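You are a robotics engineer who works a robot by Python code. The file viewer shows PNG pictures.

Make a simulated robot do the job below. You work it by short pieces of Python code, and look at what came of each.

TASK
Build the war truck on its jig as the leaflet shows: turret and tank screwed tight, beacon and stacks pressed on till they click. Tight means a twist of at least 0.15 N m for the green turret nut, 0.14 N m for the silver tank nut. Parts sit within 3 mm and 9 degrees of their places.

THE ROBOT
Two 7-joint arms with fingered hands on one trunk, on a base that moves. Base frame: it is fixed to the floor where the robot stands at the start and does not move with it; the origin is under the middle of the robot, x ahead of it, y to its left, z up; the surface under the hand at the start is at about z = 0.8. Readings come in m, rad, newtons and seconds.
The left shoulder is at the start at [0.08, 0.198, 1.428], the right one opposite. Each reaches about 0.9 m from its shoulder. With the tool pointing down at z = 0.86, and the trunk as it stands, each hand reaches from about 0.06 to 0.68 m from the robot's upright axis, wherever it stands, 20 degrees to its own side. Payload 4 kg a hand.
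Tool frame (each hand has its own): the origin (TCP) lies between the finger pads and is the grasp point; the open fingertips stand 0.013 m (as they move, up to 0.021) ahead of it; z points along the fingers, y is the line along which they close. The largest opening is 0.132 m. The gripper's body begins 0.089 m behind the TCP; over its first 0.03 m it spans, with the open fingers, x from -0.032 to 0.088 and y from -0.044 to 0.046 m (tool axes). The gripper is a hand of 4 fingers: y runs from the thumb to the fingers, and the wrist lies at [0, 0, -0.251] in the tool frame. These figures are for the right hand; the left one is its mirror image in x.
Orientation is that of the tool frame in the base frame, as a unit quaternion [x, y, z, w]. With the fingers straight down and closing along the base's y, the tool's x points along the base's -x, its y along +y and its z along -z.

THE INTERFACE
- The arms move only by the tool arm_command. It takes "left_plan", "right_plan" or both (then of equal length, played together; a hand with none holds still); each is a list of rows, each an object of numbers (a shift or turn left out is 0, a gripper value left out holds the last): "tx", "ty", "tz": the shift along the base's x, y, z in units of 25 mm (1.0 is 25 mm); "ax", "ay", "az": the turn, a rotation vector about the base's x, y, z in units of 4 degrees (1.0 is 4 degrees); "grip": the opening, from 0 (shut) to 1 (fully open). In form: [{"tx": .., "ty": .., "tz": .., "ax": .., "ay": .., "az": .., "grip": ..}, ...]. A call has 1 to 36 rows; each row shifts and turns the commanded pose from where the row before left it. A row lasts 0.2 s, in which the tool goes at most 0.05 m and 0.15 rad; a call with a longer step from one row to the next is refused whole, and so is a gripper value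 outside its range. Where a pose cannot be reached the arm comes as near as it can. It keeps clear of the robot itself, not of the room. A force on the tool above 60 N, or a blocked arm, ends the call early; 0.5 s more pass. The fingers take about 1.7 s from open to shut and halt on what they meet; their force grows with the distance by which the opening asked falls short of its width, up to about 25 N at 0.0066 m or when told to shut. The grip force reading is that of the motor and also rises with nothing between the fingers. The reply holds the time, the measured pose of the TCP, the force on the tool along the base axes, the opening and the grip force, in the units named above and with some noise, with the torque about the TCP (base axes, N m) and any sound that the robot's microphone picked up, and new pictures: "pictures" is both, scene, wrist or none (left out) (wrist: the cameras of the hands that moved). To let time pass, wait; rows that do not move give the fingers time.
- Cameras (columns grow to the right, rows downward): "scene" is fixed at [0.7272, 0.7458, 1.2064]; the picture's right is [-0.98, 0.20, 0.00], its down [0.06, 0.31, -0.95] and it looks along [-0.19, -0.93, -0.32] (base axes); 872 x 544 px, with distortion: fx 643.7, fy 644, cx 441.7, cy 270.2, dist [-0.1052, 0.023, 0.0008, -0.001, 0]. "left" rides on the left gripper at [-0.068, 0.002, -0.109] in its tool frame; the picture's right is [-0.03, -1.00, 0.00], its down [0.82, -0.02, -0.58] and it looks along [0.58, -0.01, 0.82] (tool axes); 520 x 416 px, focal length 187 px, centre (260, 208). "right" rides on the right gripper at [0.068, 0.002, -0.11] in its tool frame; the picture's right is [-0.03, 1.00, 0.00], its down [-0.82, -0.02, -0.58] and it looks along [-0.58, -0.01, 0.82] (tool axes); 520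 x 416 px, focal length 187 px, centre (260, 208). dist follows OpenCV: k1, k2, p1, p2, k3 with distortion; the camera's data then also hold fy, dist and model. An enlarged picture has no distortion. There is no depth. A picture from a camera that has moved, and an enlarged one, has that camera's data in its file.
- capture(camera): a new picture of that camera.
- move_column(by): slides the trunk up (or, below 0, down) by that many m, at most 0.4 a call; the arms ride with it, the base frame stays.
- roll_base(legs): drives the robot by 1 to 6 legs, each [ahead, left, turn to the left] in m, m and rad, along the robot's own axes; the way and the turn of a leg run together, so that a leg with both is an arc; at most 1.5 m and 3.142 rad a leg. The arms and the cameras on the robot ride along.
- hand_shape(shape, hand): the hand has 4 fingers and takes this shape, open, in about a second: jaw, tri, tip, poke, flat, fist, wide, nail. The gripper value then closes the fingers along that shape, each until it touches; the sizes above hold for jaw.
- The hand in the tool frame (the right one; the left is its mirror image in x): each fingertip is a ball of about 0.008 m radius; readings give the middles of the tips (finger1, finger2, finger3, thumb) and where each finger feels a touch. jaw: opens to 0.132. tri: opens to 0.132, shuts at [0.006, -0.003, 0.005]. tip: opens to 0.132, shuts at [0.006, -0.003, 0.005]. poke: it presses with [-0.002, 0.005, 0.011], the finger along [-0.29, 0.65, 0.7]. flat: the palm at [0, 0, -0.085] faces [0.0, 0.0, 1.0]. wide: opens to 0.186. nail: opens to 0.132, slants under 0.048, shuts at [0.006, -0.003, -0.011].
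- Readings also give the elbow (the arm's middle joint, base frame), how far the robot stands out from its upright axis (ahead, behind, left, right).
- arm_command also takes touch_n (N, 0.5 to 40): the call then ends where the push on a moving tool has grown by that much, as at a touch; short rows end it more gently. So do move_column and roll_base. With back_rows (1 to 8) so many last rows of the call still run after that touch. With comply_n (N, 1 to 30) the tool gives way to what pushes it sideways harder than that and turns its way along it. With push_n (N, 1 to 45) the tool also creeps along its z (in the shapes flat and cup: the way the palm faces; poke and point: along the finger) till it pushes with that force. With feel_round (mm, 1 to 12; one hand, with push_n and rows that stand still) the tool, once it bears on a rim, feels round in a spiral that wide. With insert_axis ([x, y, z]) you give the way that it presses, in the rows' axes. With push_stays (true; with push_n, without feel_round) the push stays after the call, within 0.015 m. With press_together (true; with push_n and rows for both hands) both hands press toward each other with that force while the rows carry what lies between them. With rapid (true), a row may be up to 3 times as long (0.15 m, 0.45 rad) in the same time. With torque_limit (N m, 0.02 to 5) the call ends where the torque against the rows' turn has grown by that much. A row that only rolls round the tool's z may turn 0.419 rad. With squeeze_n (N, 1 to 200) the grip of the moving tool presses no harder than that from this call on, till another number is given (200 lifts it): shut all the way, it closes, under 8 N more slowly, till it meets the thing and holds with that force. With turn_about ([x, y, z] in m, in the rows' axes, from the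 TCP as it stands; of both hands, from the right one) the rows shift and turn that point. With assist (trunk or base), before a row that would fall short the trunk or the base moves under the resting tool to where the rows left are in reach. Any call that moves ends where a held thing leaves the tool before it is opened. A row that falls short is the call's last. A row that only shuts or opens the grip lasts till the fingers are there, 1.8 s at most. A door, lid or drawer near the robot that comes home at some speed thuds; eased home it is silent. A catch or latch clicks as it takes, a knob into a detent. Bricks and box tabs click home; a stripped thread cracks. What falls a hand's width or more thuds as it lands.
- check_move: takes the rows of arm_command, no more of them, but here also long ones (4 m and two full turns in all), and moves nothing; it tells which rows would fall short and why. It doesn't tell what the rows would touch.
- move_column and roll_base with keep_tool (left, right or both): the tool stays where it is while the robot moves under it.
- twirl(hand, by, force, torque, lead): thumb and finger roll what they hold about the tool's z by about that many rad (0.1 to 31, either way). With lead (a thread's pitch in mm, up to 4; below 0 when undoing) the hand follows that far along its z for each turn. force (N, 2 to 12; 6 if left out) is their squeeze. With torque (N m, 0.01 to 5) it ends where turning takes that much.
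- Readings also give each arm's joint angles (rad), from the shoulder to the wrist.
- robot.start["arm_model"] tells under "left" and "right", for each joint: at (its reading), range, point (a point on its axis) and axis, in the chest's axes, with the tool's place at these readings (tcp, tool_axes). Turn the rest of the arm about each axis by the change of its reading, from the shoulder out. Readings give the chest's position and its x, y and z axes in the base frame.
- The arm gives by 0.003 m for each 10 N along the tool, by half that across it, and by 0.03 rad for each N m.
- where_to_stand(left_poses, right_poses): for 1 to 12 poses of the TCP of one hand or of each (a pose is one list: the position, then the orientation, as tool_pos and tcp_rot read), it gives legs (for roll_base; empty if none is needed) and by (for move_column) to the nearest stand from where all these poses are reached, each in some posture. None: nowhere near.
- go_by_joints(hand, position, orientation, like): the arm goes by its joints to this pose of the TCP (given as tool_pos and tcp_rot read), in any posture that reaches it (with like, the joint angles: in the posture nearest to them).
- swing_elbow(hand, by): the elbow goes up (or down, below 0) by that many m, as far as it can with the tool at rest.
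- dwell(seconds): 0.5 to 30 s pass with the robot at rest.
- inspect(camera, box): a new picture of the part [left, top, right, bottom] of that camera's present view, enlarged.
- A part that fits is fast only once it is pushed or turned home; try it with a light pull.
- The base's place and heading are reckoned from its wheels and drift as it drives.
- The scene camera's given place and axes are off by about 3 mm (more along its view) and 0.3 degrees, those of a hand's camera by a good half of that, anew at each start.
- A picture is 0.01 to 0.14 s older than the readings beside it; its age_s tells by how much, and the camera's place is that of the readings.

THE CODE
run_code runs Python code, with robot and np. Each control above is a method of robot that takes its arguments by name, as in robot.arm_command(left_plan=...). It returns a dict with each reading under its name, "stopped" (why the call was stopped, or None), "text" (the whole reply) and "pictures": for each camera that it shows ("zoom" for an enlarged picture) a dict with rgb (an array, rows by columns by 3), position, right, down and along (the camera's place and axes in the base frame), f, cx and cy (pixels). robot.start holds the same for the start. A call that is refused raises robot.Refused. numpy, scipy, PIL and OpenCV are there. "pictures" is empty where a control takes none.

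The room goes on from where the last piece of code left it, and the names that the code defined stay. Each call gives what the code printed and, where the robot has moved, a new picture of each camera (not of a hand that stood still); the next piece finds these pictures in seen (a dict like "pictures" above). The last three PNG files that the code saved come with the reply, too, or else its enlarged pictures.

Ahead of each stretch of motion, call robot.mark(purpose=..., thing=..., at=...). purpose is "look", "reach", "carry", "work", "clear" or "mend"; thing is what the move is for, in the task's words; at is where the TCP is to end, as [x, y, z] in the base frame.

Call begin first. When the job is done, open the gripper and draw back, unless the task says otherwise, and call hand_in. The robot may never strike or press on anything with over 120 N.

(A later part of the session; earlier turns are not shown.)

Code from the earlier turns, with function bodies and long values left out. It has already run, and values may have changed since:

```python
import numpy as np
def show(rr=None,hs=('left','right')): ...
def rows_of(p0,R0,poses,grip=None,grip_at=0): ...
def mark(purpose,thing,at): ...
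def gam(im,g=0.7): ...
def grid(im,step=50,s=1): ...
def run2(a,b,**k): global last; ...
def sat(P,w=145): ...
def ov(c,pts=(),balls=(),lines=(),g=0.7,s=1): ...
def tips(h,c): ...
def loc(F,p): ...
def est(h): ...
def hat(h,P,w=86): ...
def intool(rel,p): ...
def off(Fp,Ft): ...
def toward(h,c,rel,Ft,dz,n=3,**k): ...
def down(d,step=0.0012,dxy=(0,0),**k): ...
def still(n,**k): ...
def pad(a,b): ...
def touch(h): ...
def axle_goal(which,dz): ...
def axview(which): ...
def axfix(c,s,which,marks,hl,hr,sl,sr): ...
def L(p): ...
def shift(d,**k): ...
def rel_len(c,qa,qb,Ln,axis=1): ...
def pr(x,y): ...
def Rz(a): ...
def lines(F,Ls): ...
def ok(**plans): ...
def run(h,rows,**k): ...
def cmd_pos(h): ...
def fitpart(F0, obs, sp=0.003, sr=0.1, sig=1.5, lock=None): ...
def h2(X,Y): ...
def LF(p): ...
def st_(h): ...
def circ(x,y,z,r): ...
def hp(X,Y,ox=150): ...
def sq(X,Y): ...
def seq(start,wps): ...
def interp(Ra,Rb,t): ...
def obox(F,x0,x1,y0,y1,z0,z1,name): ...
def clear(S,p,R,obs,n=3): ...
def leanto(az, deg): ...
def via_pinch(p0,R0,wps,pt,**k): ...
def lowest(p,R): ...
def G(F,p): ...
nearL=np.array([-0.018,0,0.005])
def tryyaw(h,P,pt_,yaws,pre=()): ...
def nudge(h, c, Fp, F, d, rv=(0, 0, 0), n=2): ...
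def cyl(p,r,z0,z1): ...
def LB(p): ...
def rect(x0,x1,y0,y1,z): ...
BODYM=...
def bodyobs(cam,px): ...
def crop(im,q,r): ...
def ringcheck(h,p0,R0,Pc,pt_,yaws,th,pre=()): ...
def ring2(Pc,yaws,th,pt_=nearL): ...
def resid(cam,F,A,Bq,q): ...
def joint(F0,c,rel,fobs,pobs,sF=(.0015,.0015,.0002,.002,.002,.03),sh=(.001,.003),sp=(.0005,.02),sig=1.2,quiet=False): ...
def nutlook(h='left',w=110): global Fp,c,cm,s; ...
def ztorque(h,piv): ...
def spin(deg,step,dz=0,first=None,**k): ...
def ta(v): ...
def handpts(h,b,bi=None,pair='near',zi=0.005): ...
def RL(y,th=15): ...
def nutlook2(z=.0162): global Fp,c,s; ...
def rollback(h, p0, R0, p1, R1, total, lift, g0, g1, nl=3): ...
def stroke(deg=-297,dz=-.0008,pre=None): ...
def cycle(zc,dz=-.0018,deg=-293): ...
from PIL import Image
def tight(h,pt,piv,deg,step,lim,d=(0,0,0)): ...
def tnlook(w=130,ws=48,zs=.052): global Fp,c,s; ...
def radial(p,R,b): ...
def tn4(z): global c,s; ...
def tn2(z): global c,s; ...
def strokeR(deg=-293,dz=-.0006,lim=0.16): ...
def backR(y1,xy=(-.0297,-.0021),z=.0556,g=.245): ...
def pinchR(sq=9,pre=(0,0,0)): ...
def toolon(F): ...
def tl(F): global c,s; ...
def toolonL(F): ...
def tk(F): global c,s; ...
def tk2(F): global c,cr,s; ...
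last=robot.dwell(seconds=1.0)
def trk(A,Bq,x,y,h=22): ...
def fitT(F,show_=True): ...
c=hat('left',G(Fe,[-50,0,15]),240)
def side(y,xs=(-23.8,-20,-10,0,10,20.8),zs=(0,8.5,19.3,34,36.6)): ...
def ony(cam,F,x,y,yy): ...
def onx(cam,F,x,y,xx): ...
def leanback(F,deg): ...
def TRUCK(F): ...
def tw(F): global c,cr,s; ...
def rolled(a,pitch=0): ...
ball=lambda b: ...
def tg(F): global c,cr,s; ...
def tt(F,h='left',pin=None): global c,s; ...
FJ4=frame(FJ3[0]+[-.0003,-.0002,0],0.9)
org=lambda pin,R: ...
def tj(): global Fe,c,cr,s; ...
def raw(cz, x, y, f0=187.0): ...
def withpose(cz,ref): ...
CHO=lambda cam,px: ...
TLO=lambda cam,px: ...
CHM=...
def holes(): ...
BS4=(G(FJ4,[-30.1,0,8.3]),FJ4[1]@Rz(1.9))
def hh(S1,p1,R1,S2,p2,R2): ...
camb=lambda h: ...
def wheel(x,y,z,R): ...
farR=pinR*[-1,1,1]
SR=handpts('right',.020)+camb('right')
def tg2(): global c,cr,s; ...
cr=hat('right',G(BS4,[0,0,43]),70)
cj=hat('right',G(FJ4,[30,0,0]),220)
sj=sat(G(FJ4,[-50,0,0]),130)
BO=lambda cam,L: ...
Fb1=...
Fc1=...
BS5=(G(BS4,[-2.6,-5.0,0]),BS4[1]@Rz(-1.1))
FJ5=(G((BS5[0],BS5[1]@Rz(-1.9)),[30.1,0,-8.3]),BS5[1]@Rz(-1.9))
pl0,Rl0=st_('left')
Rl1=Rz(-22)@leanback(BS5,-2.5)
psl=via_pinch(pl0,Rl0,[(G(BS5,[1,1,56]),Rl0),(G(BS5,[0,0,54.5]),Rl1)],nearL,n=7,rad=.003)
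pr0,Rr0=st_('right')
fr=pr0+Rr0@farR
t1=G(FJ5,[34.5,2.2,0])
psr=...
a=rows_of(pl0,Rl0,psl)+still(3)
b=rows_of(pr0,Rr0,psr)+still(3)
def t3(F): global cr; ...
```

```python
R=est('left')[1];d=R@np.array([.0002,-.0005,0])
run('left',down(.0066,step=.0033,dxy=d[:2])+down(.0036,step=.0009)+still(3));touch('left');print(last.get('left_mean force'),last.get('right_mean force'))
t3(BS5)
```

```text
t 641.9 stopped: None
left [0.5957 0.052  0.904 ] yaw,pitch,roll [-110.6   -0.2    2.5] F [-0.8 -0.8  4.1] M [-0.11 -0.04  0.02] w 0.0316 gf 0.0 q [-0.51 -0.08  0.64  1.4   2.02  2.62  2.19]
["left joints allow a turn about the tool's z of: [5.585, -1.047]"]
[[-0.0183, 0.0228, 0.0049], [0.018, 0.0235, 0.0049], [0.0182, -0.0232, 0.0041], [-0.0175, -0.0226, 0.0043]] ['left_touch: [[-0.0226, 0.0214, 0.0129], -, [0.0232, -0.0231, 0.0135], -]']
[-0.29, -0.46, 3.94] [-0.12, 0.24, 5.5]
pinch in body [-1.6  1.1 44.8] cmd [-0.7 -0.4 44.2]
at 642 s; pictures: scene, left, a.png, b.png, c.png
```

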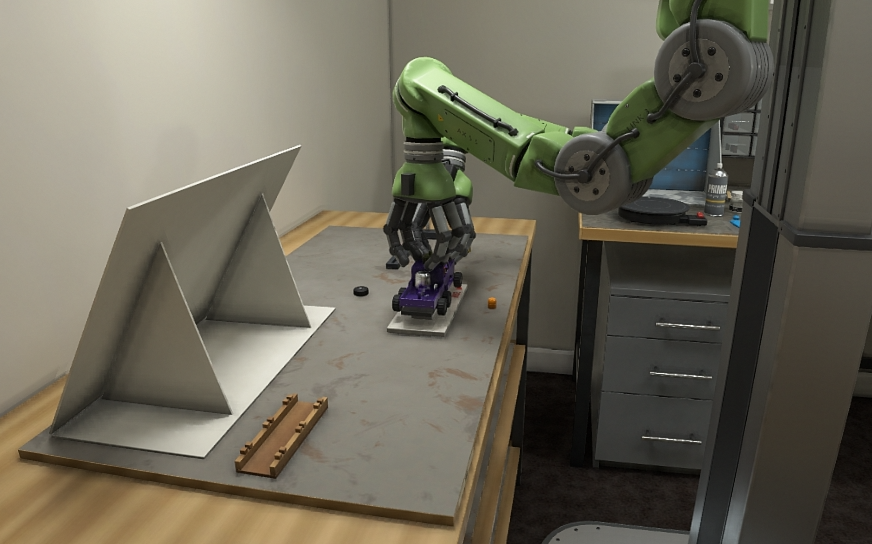

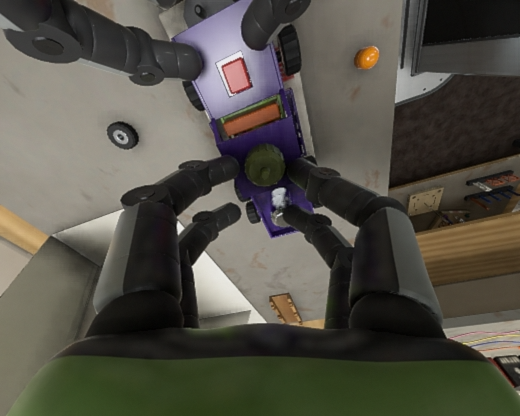

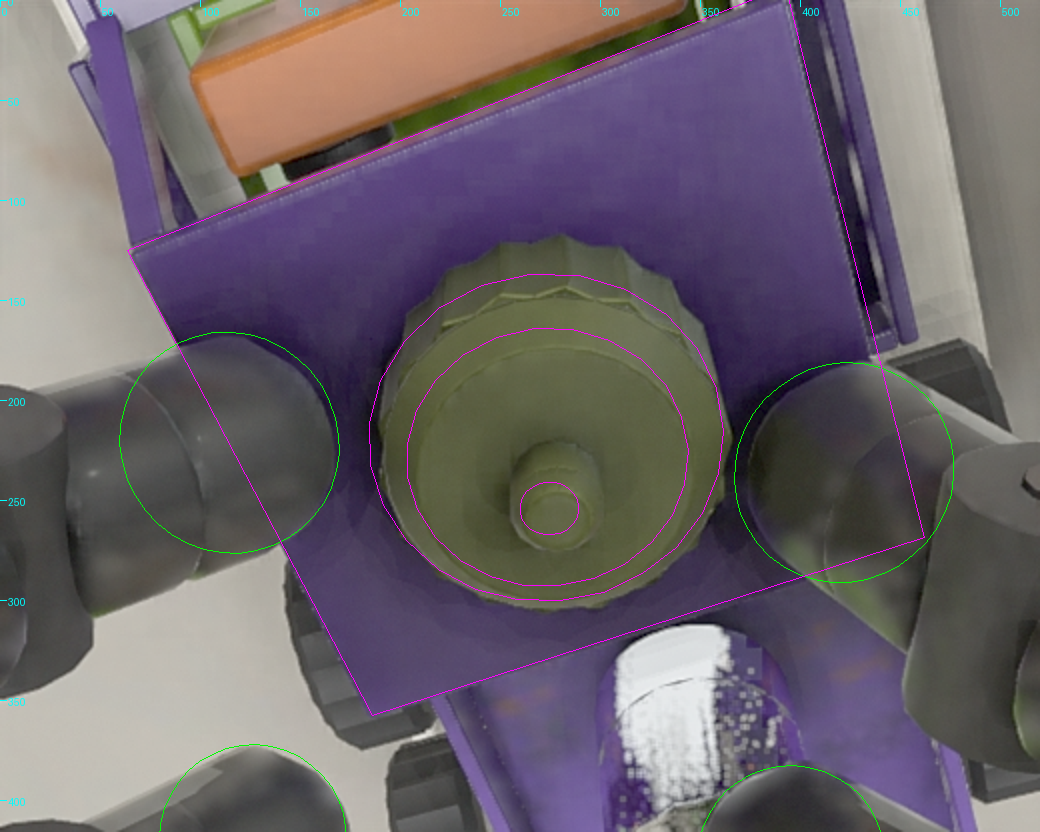

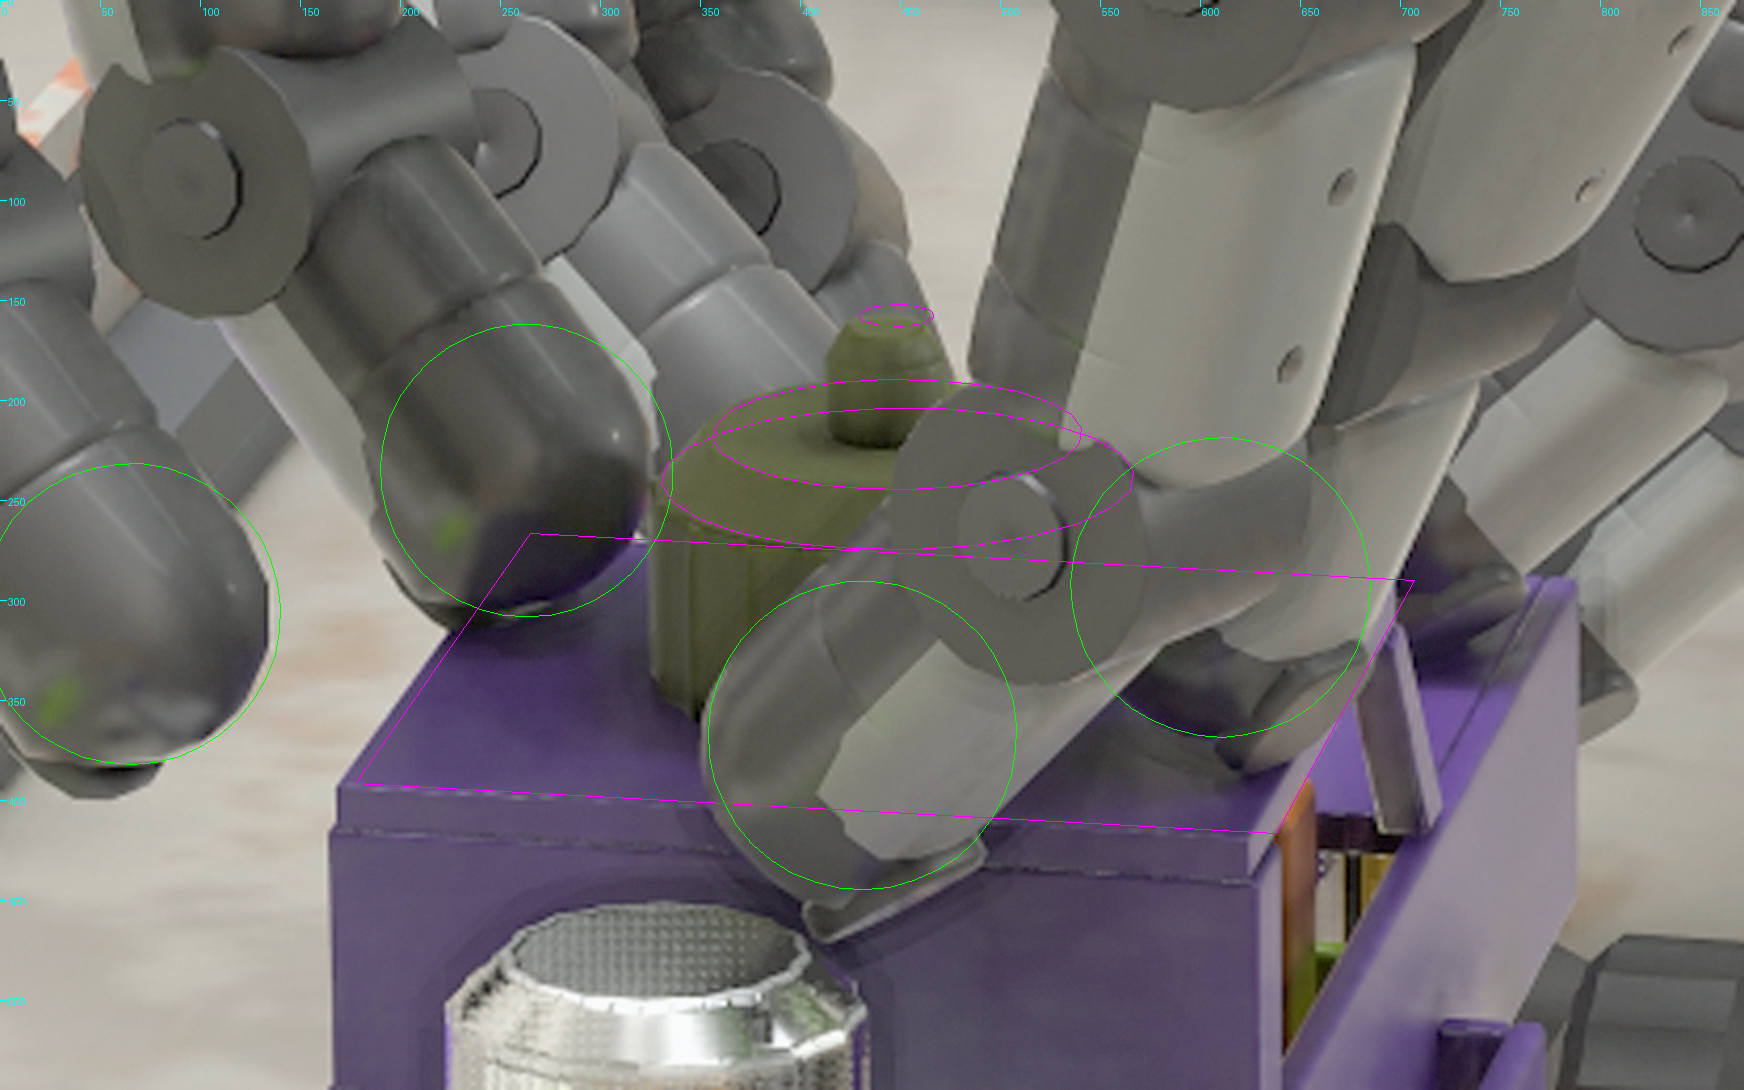

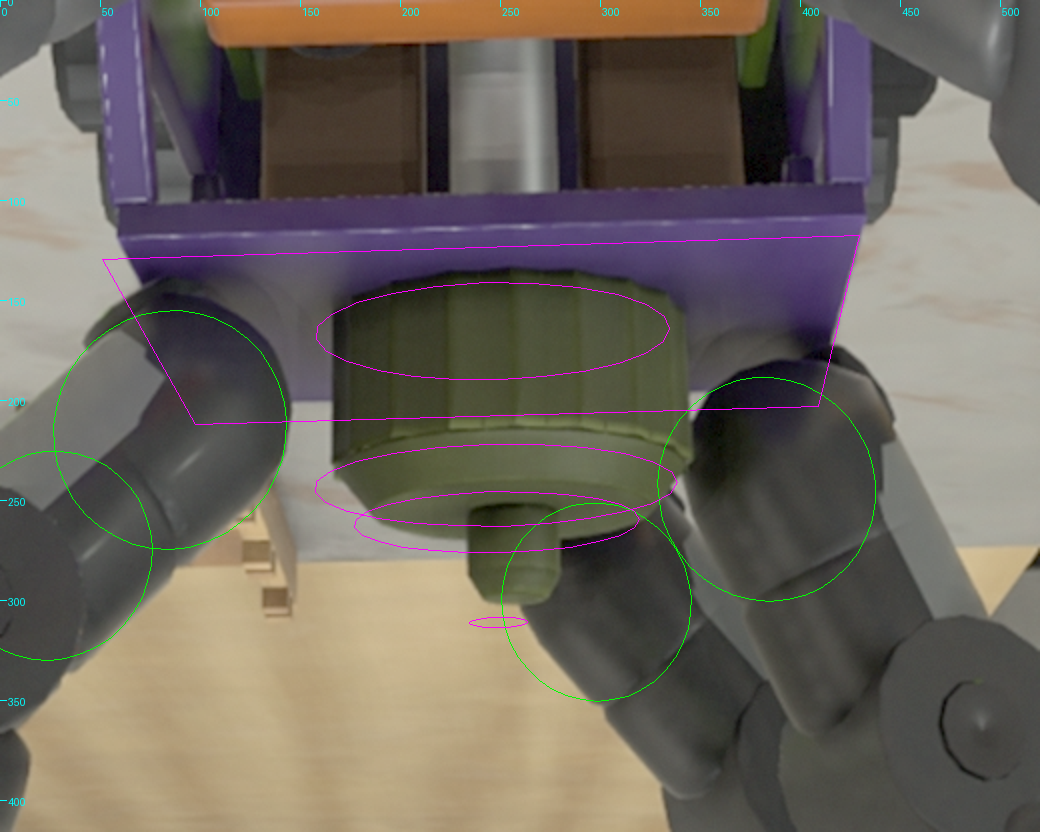

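```python
mark('work','turret nut',cmd_pos('left'))
run('left',[shift(BS5[1]@np.array([.0005,-.0007,0]))]+still(1,grip=0.0)+still(3),squeeze_n=14);touch('left');print(last.get('left_mean force'),last.get('right_mean force'))
t3(BS5)
```

```text
t 643.7 stopped: None
left [0.5935 0.0518 0.9053] yaw,pitch,roll [-110.6   -0.2    2.4] F [0.4 1.  2. ] M [-0.06 -0.    0.02] w 0.0152 gf 13.8 q [-0.51 -0.08  0.64  1.4   2.02  2.62  2.19]
["left joints allow a turn about the tool's z of: [5.585, -0.873]"]
[[-0.0175, 0.019, 0.0048], [0.0183, 0.005, 0.0066], [0.0176, -0.0068, 0.0048], [-0.0183, -0.0198, 0.0046]] ['left_touch: [[-0.0205, 0.0156, 0.0103], -, -, [-0.0212, -0.0179, 0.0099]]']
[0.67, -0.38, 3.94] [0.05, -0.1, 6.35]
pinch in body [-0.5 -0.9 45.2] cmd [-0.1 -1.  46. ]
at 644 s; pictures: scene, left, a.png, b.png, c.png
```

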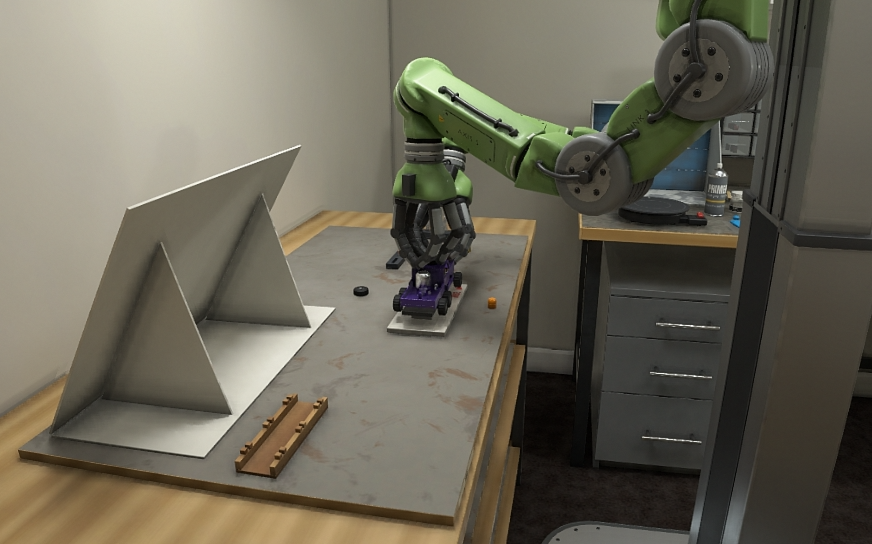

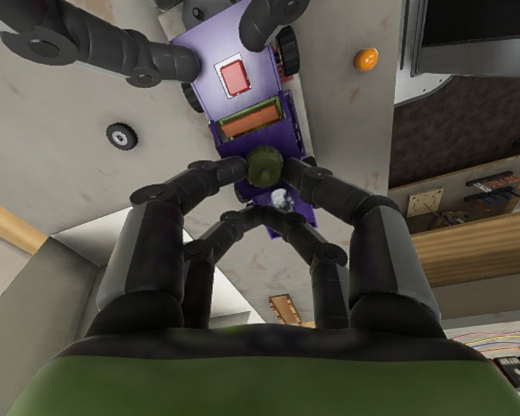

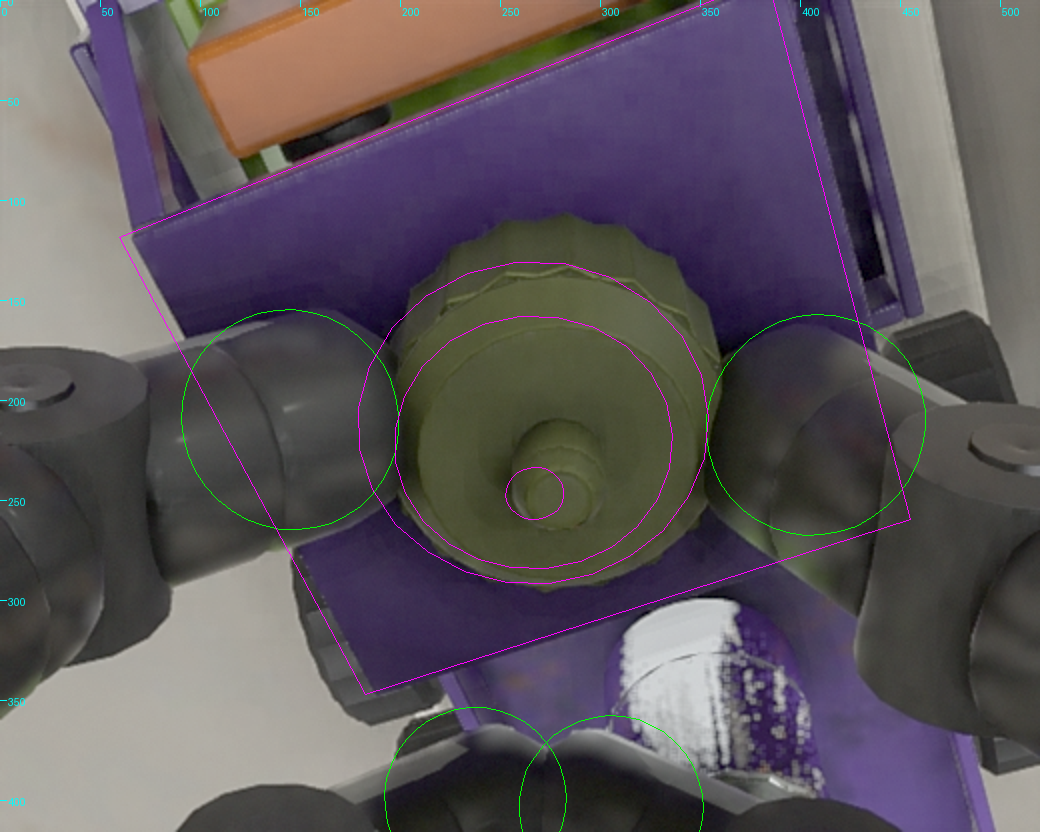

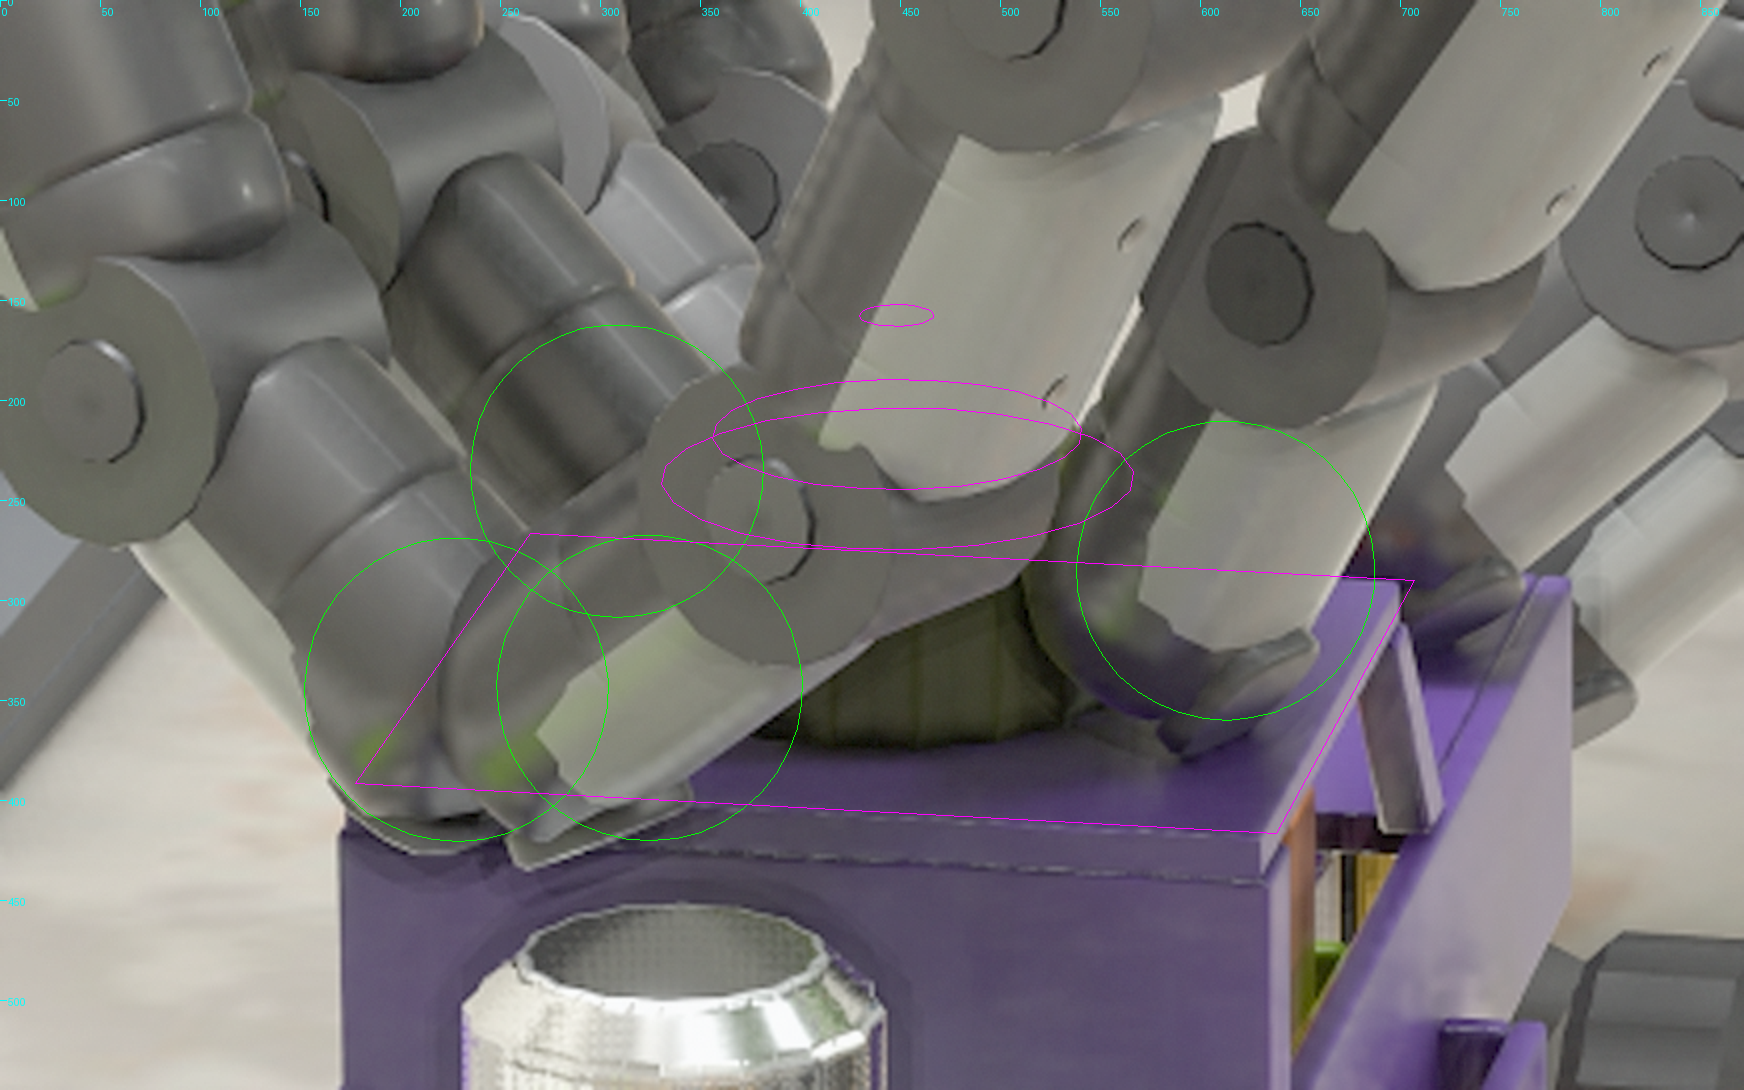

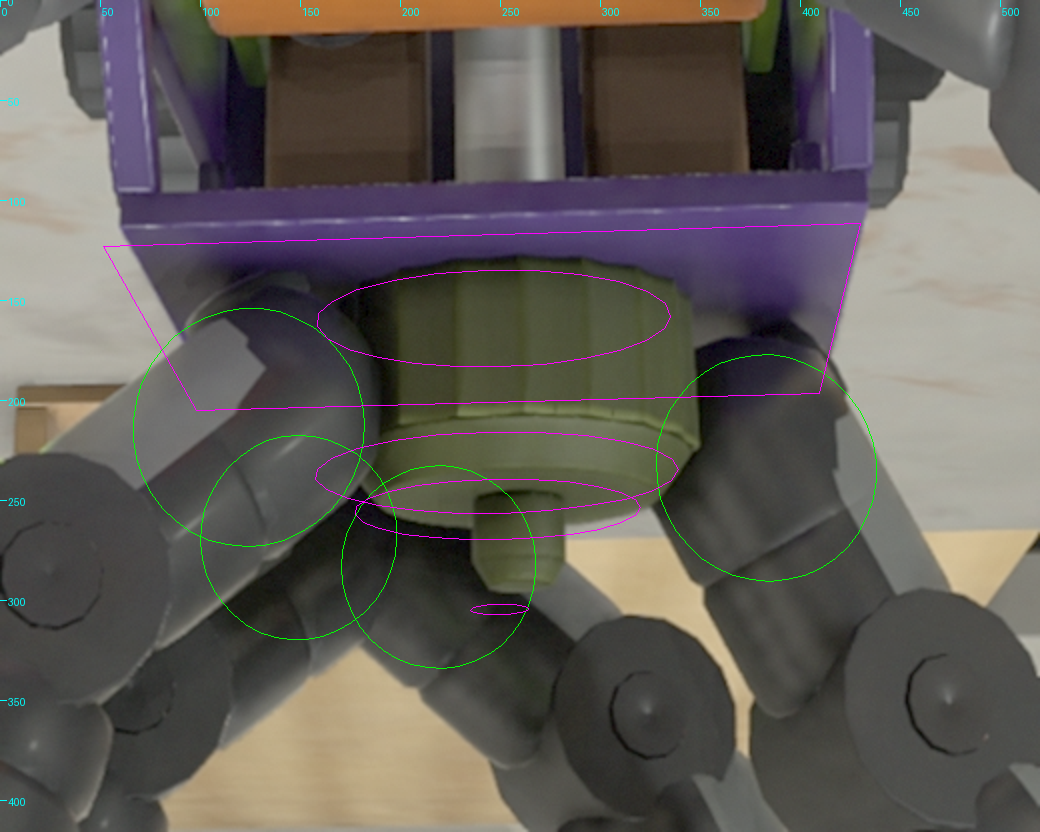

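```python
PT=np.array([-.0179,-.0004,.005]);PIV=G(BS5,[-.4,-.9,45.5])
RIB=[]
def ribs():
    # unrolled knurl from the right camera (top rim), to follow the nut's turn
    cz=hat('right',G(BS5,[0,0,43]),50);RIB.append(cz)
    ims=[gam(z['rgb'],.5) for z in RIB[-3:]]
    W=Image.new('RGB',(520*len(ims),416))
    for i,im in enumerate(ims): W.paste(grid(im,s=1),(520*i,0))
    W.save('c.png')
ribs();print('start torque',ztorque('left',PIV))
tight('left',PT,PIV,-18,2,0.24);print(last.get('stopped'));show(hs=('right',))
tt(BS5);ribs()
```

```text
start torque 0.018988905473797946
t 646.2 stopped: None
left [0.5977 0.046  0.9069] yaw,pitch,roll [-128.5   -1.2    2. ] F [-3.  -3.3 20.9] M [-0.59  0.29  0.01] w 0.0095 gf 14.0 q [-0.52 -0.09  0.68  1.38  2.06  2.57  1.93]
["left joints allow a turn about the tool's z of: [5.236, -1.222]"]
[[-0.0178, 0.0043, -0.0026], [0.0187, 0.0053, 0.0063], [0.0185, -0.0017, 0.0035], [-0.0184, -0.0032, -0.0025]] ['left_touch: [[-0.0179, 0.0032, -0.0007], -, -, [-0.0179, -0.003, 0.0003]]']
torque 0.009
None
t 646.2 stopped: None
right [ 0.5909 -0.0504  0.8798] yaw,pitch,roll [89.9  0.  27.5] F [0.2 0.5 3.1] M [-0.13 -0.01 -0.02] w 0.024 gf 0.0 q [ 0.02 -0.32  0.69  1.45  2.81  2.27 -0.72]
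pinch in body [ 2.2 -2.8 46.8] cmd [ 0.4 -1.1 41.7]
at 649 s; pictures: scene, left, a.png, b.png, c.png
```

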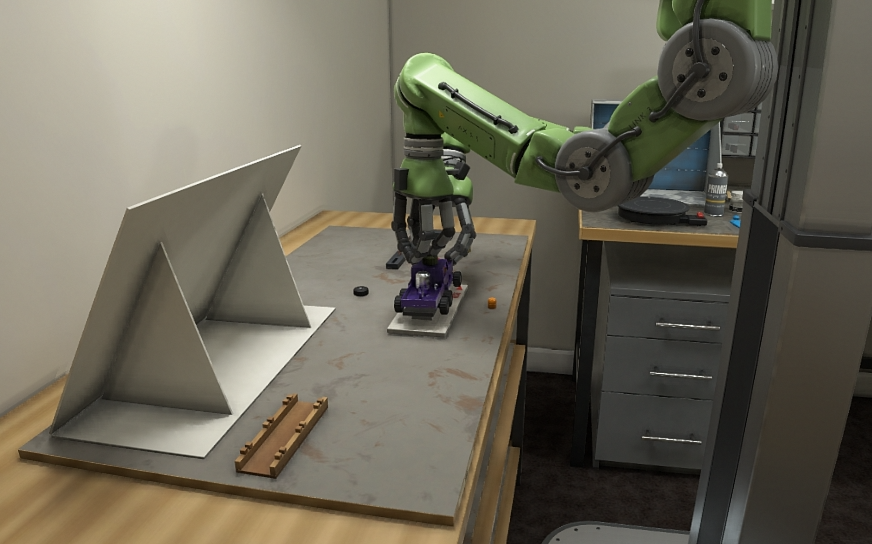

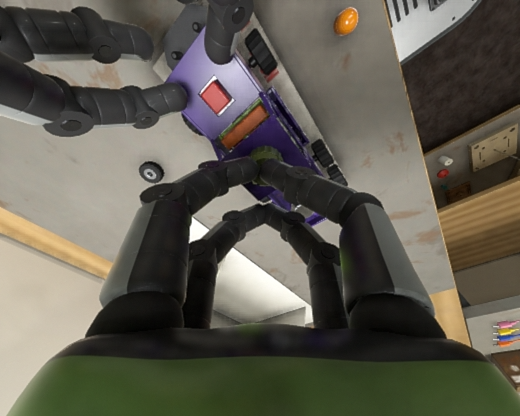

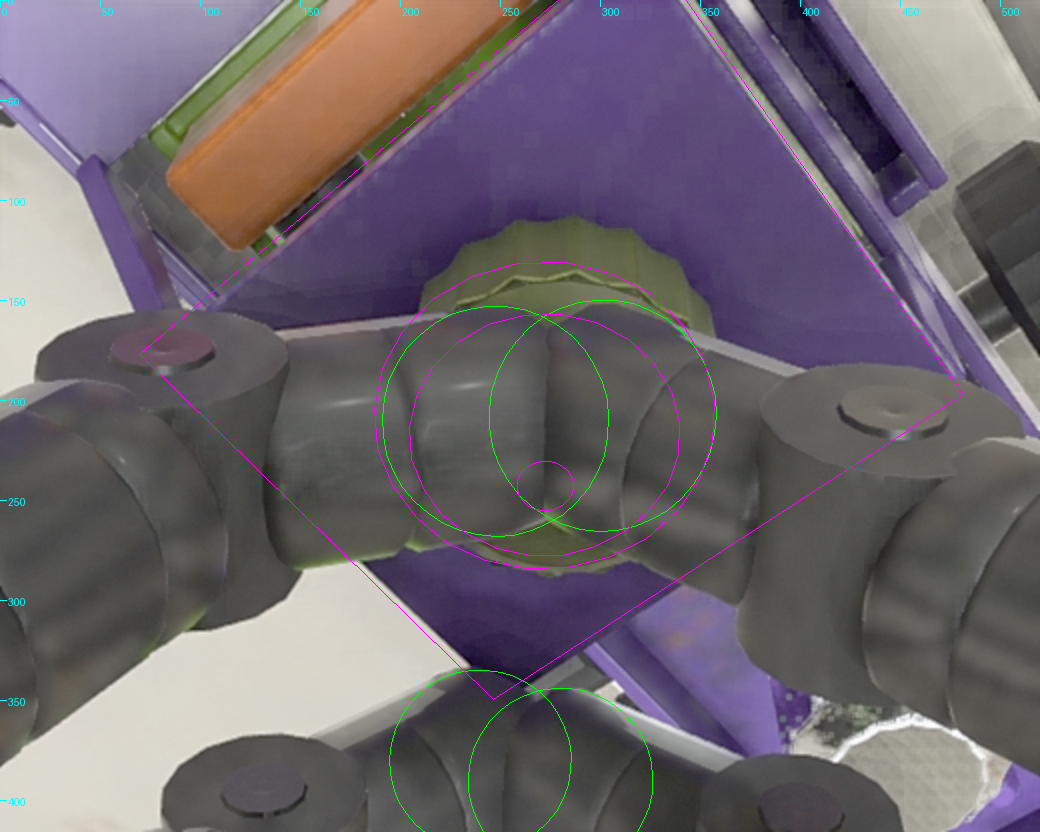

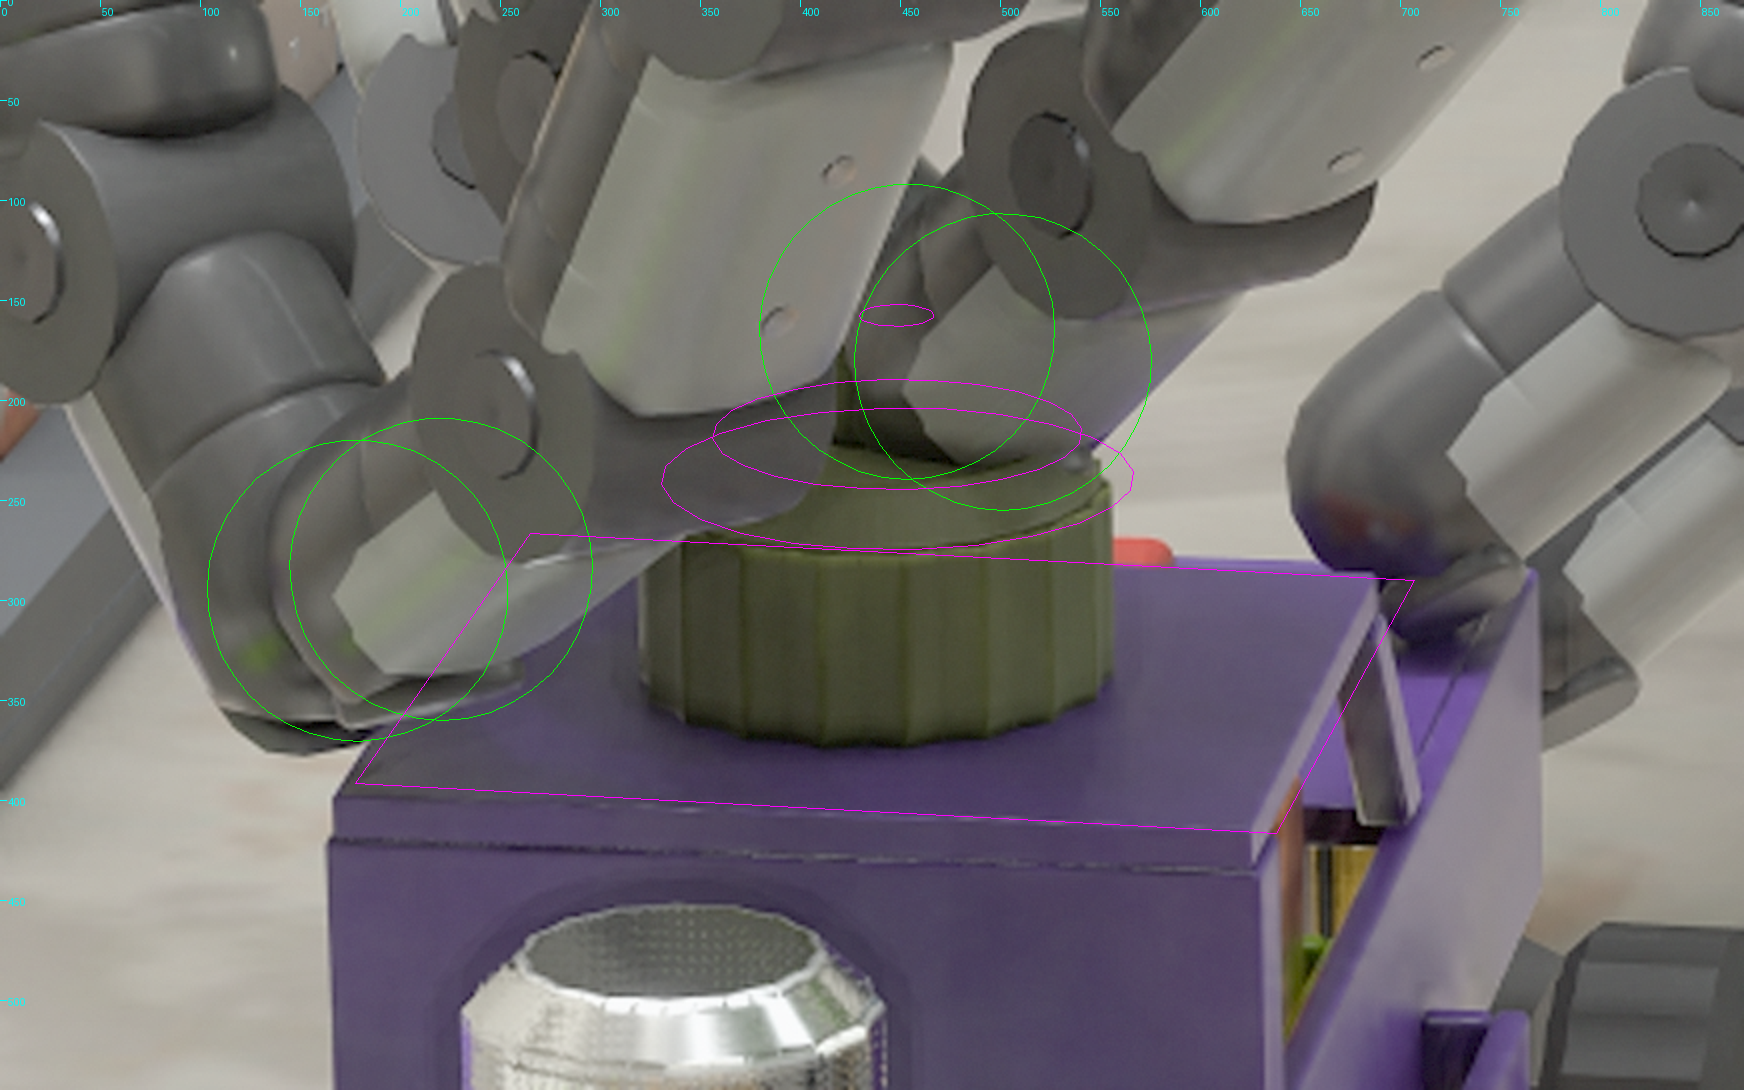

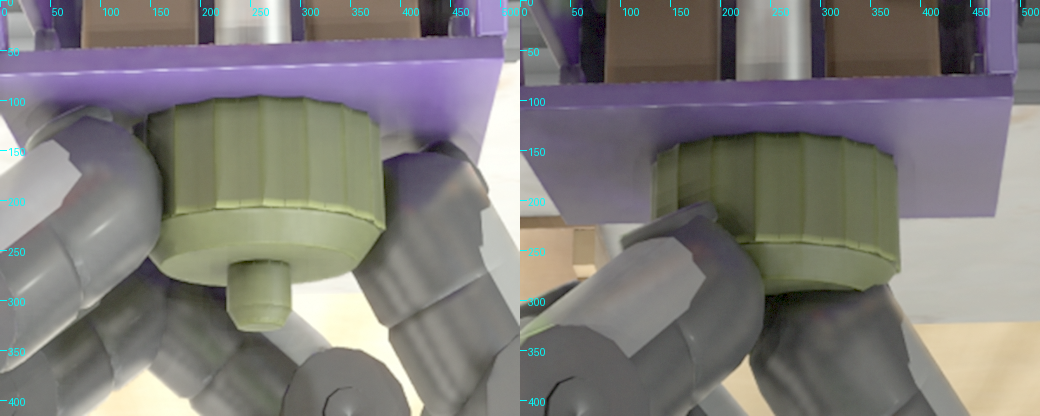

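```python
mark('mend','turret nut',G(BS5,[0,0,60]))
run('left',[shift([0,0,.005],grip=.05),shift([0,0,.005]),shift([0,0,.005]),shift([0,0,.002],grip=.031/.132),shift([0,0,.0005])],squeeze_n=3);touch('left');show(hs=('right',))
t3(BS5)
```

```text
t 650.8 stopped: None
left [0.5984 0.0497 0.9236] yaw,pitch,roll [-128.5   -0.9    2.4] F [ 0.5 -0.4 -0.6] M [-0.01  0.01 -0.03] w 0.0303 gf 0.1 q [-0.52 -0.12  0.76  1.35  1.98  2.66  1.85]
["left joints allow a turn about the tool's z of: [5.236, -1.222]"]
[[-0.0178, 0.0246, 0.0055], [0.0185, 0.0225, 0.0051], [0.0184, -0.0228, 0.0051], [-0.0187, -0.0229, 0.0043]] []
t 650.8 stopped: None
right [ 0.5908 -0.0491  0.879 ] yaw,pitch,roll [90.  -0.1 27.5] F [-0.7 -0.6  6.5] M [ 0.14 -0.02  0.  ] w 0.0239 gf 0.0 q [ 0.02 -0.32  0.69  1.46  2.81  2.27 -0.71]
pinch in body [-1.3 -1.4 63.6] cmd [ 0.1 -1.4 62.1]
at 651 s; pictures: scene, left, a.png, b.png, c.png
```

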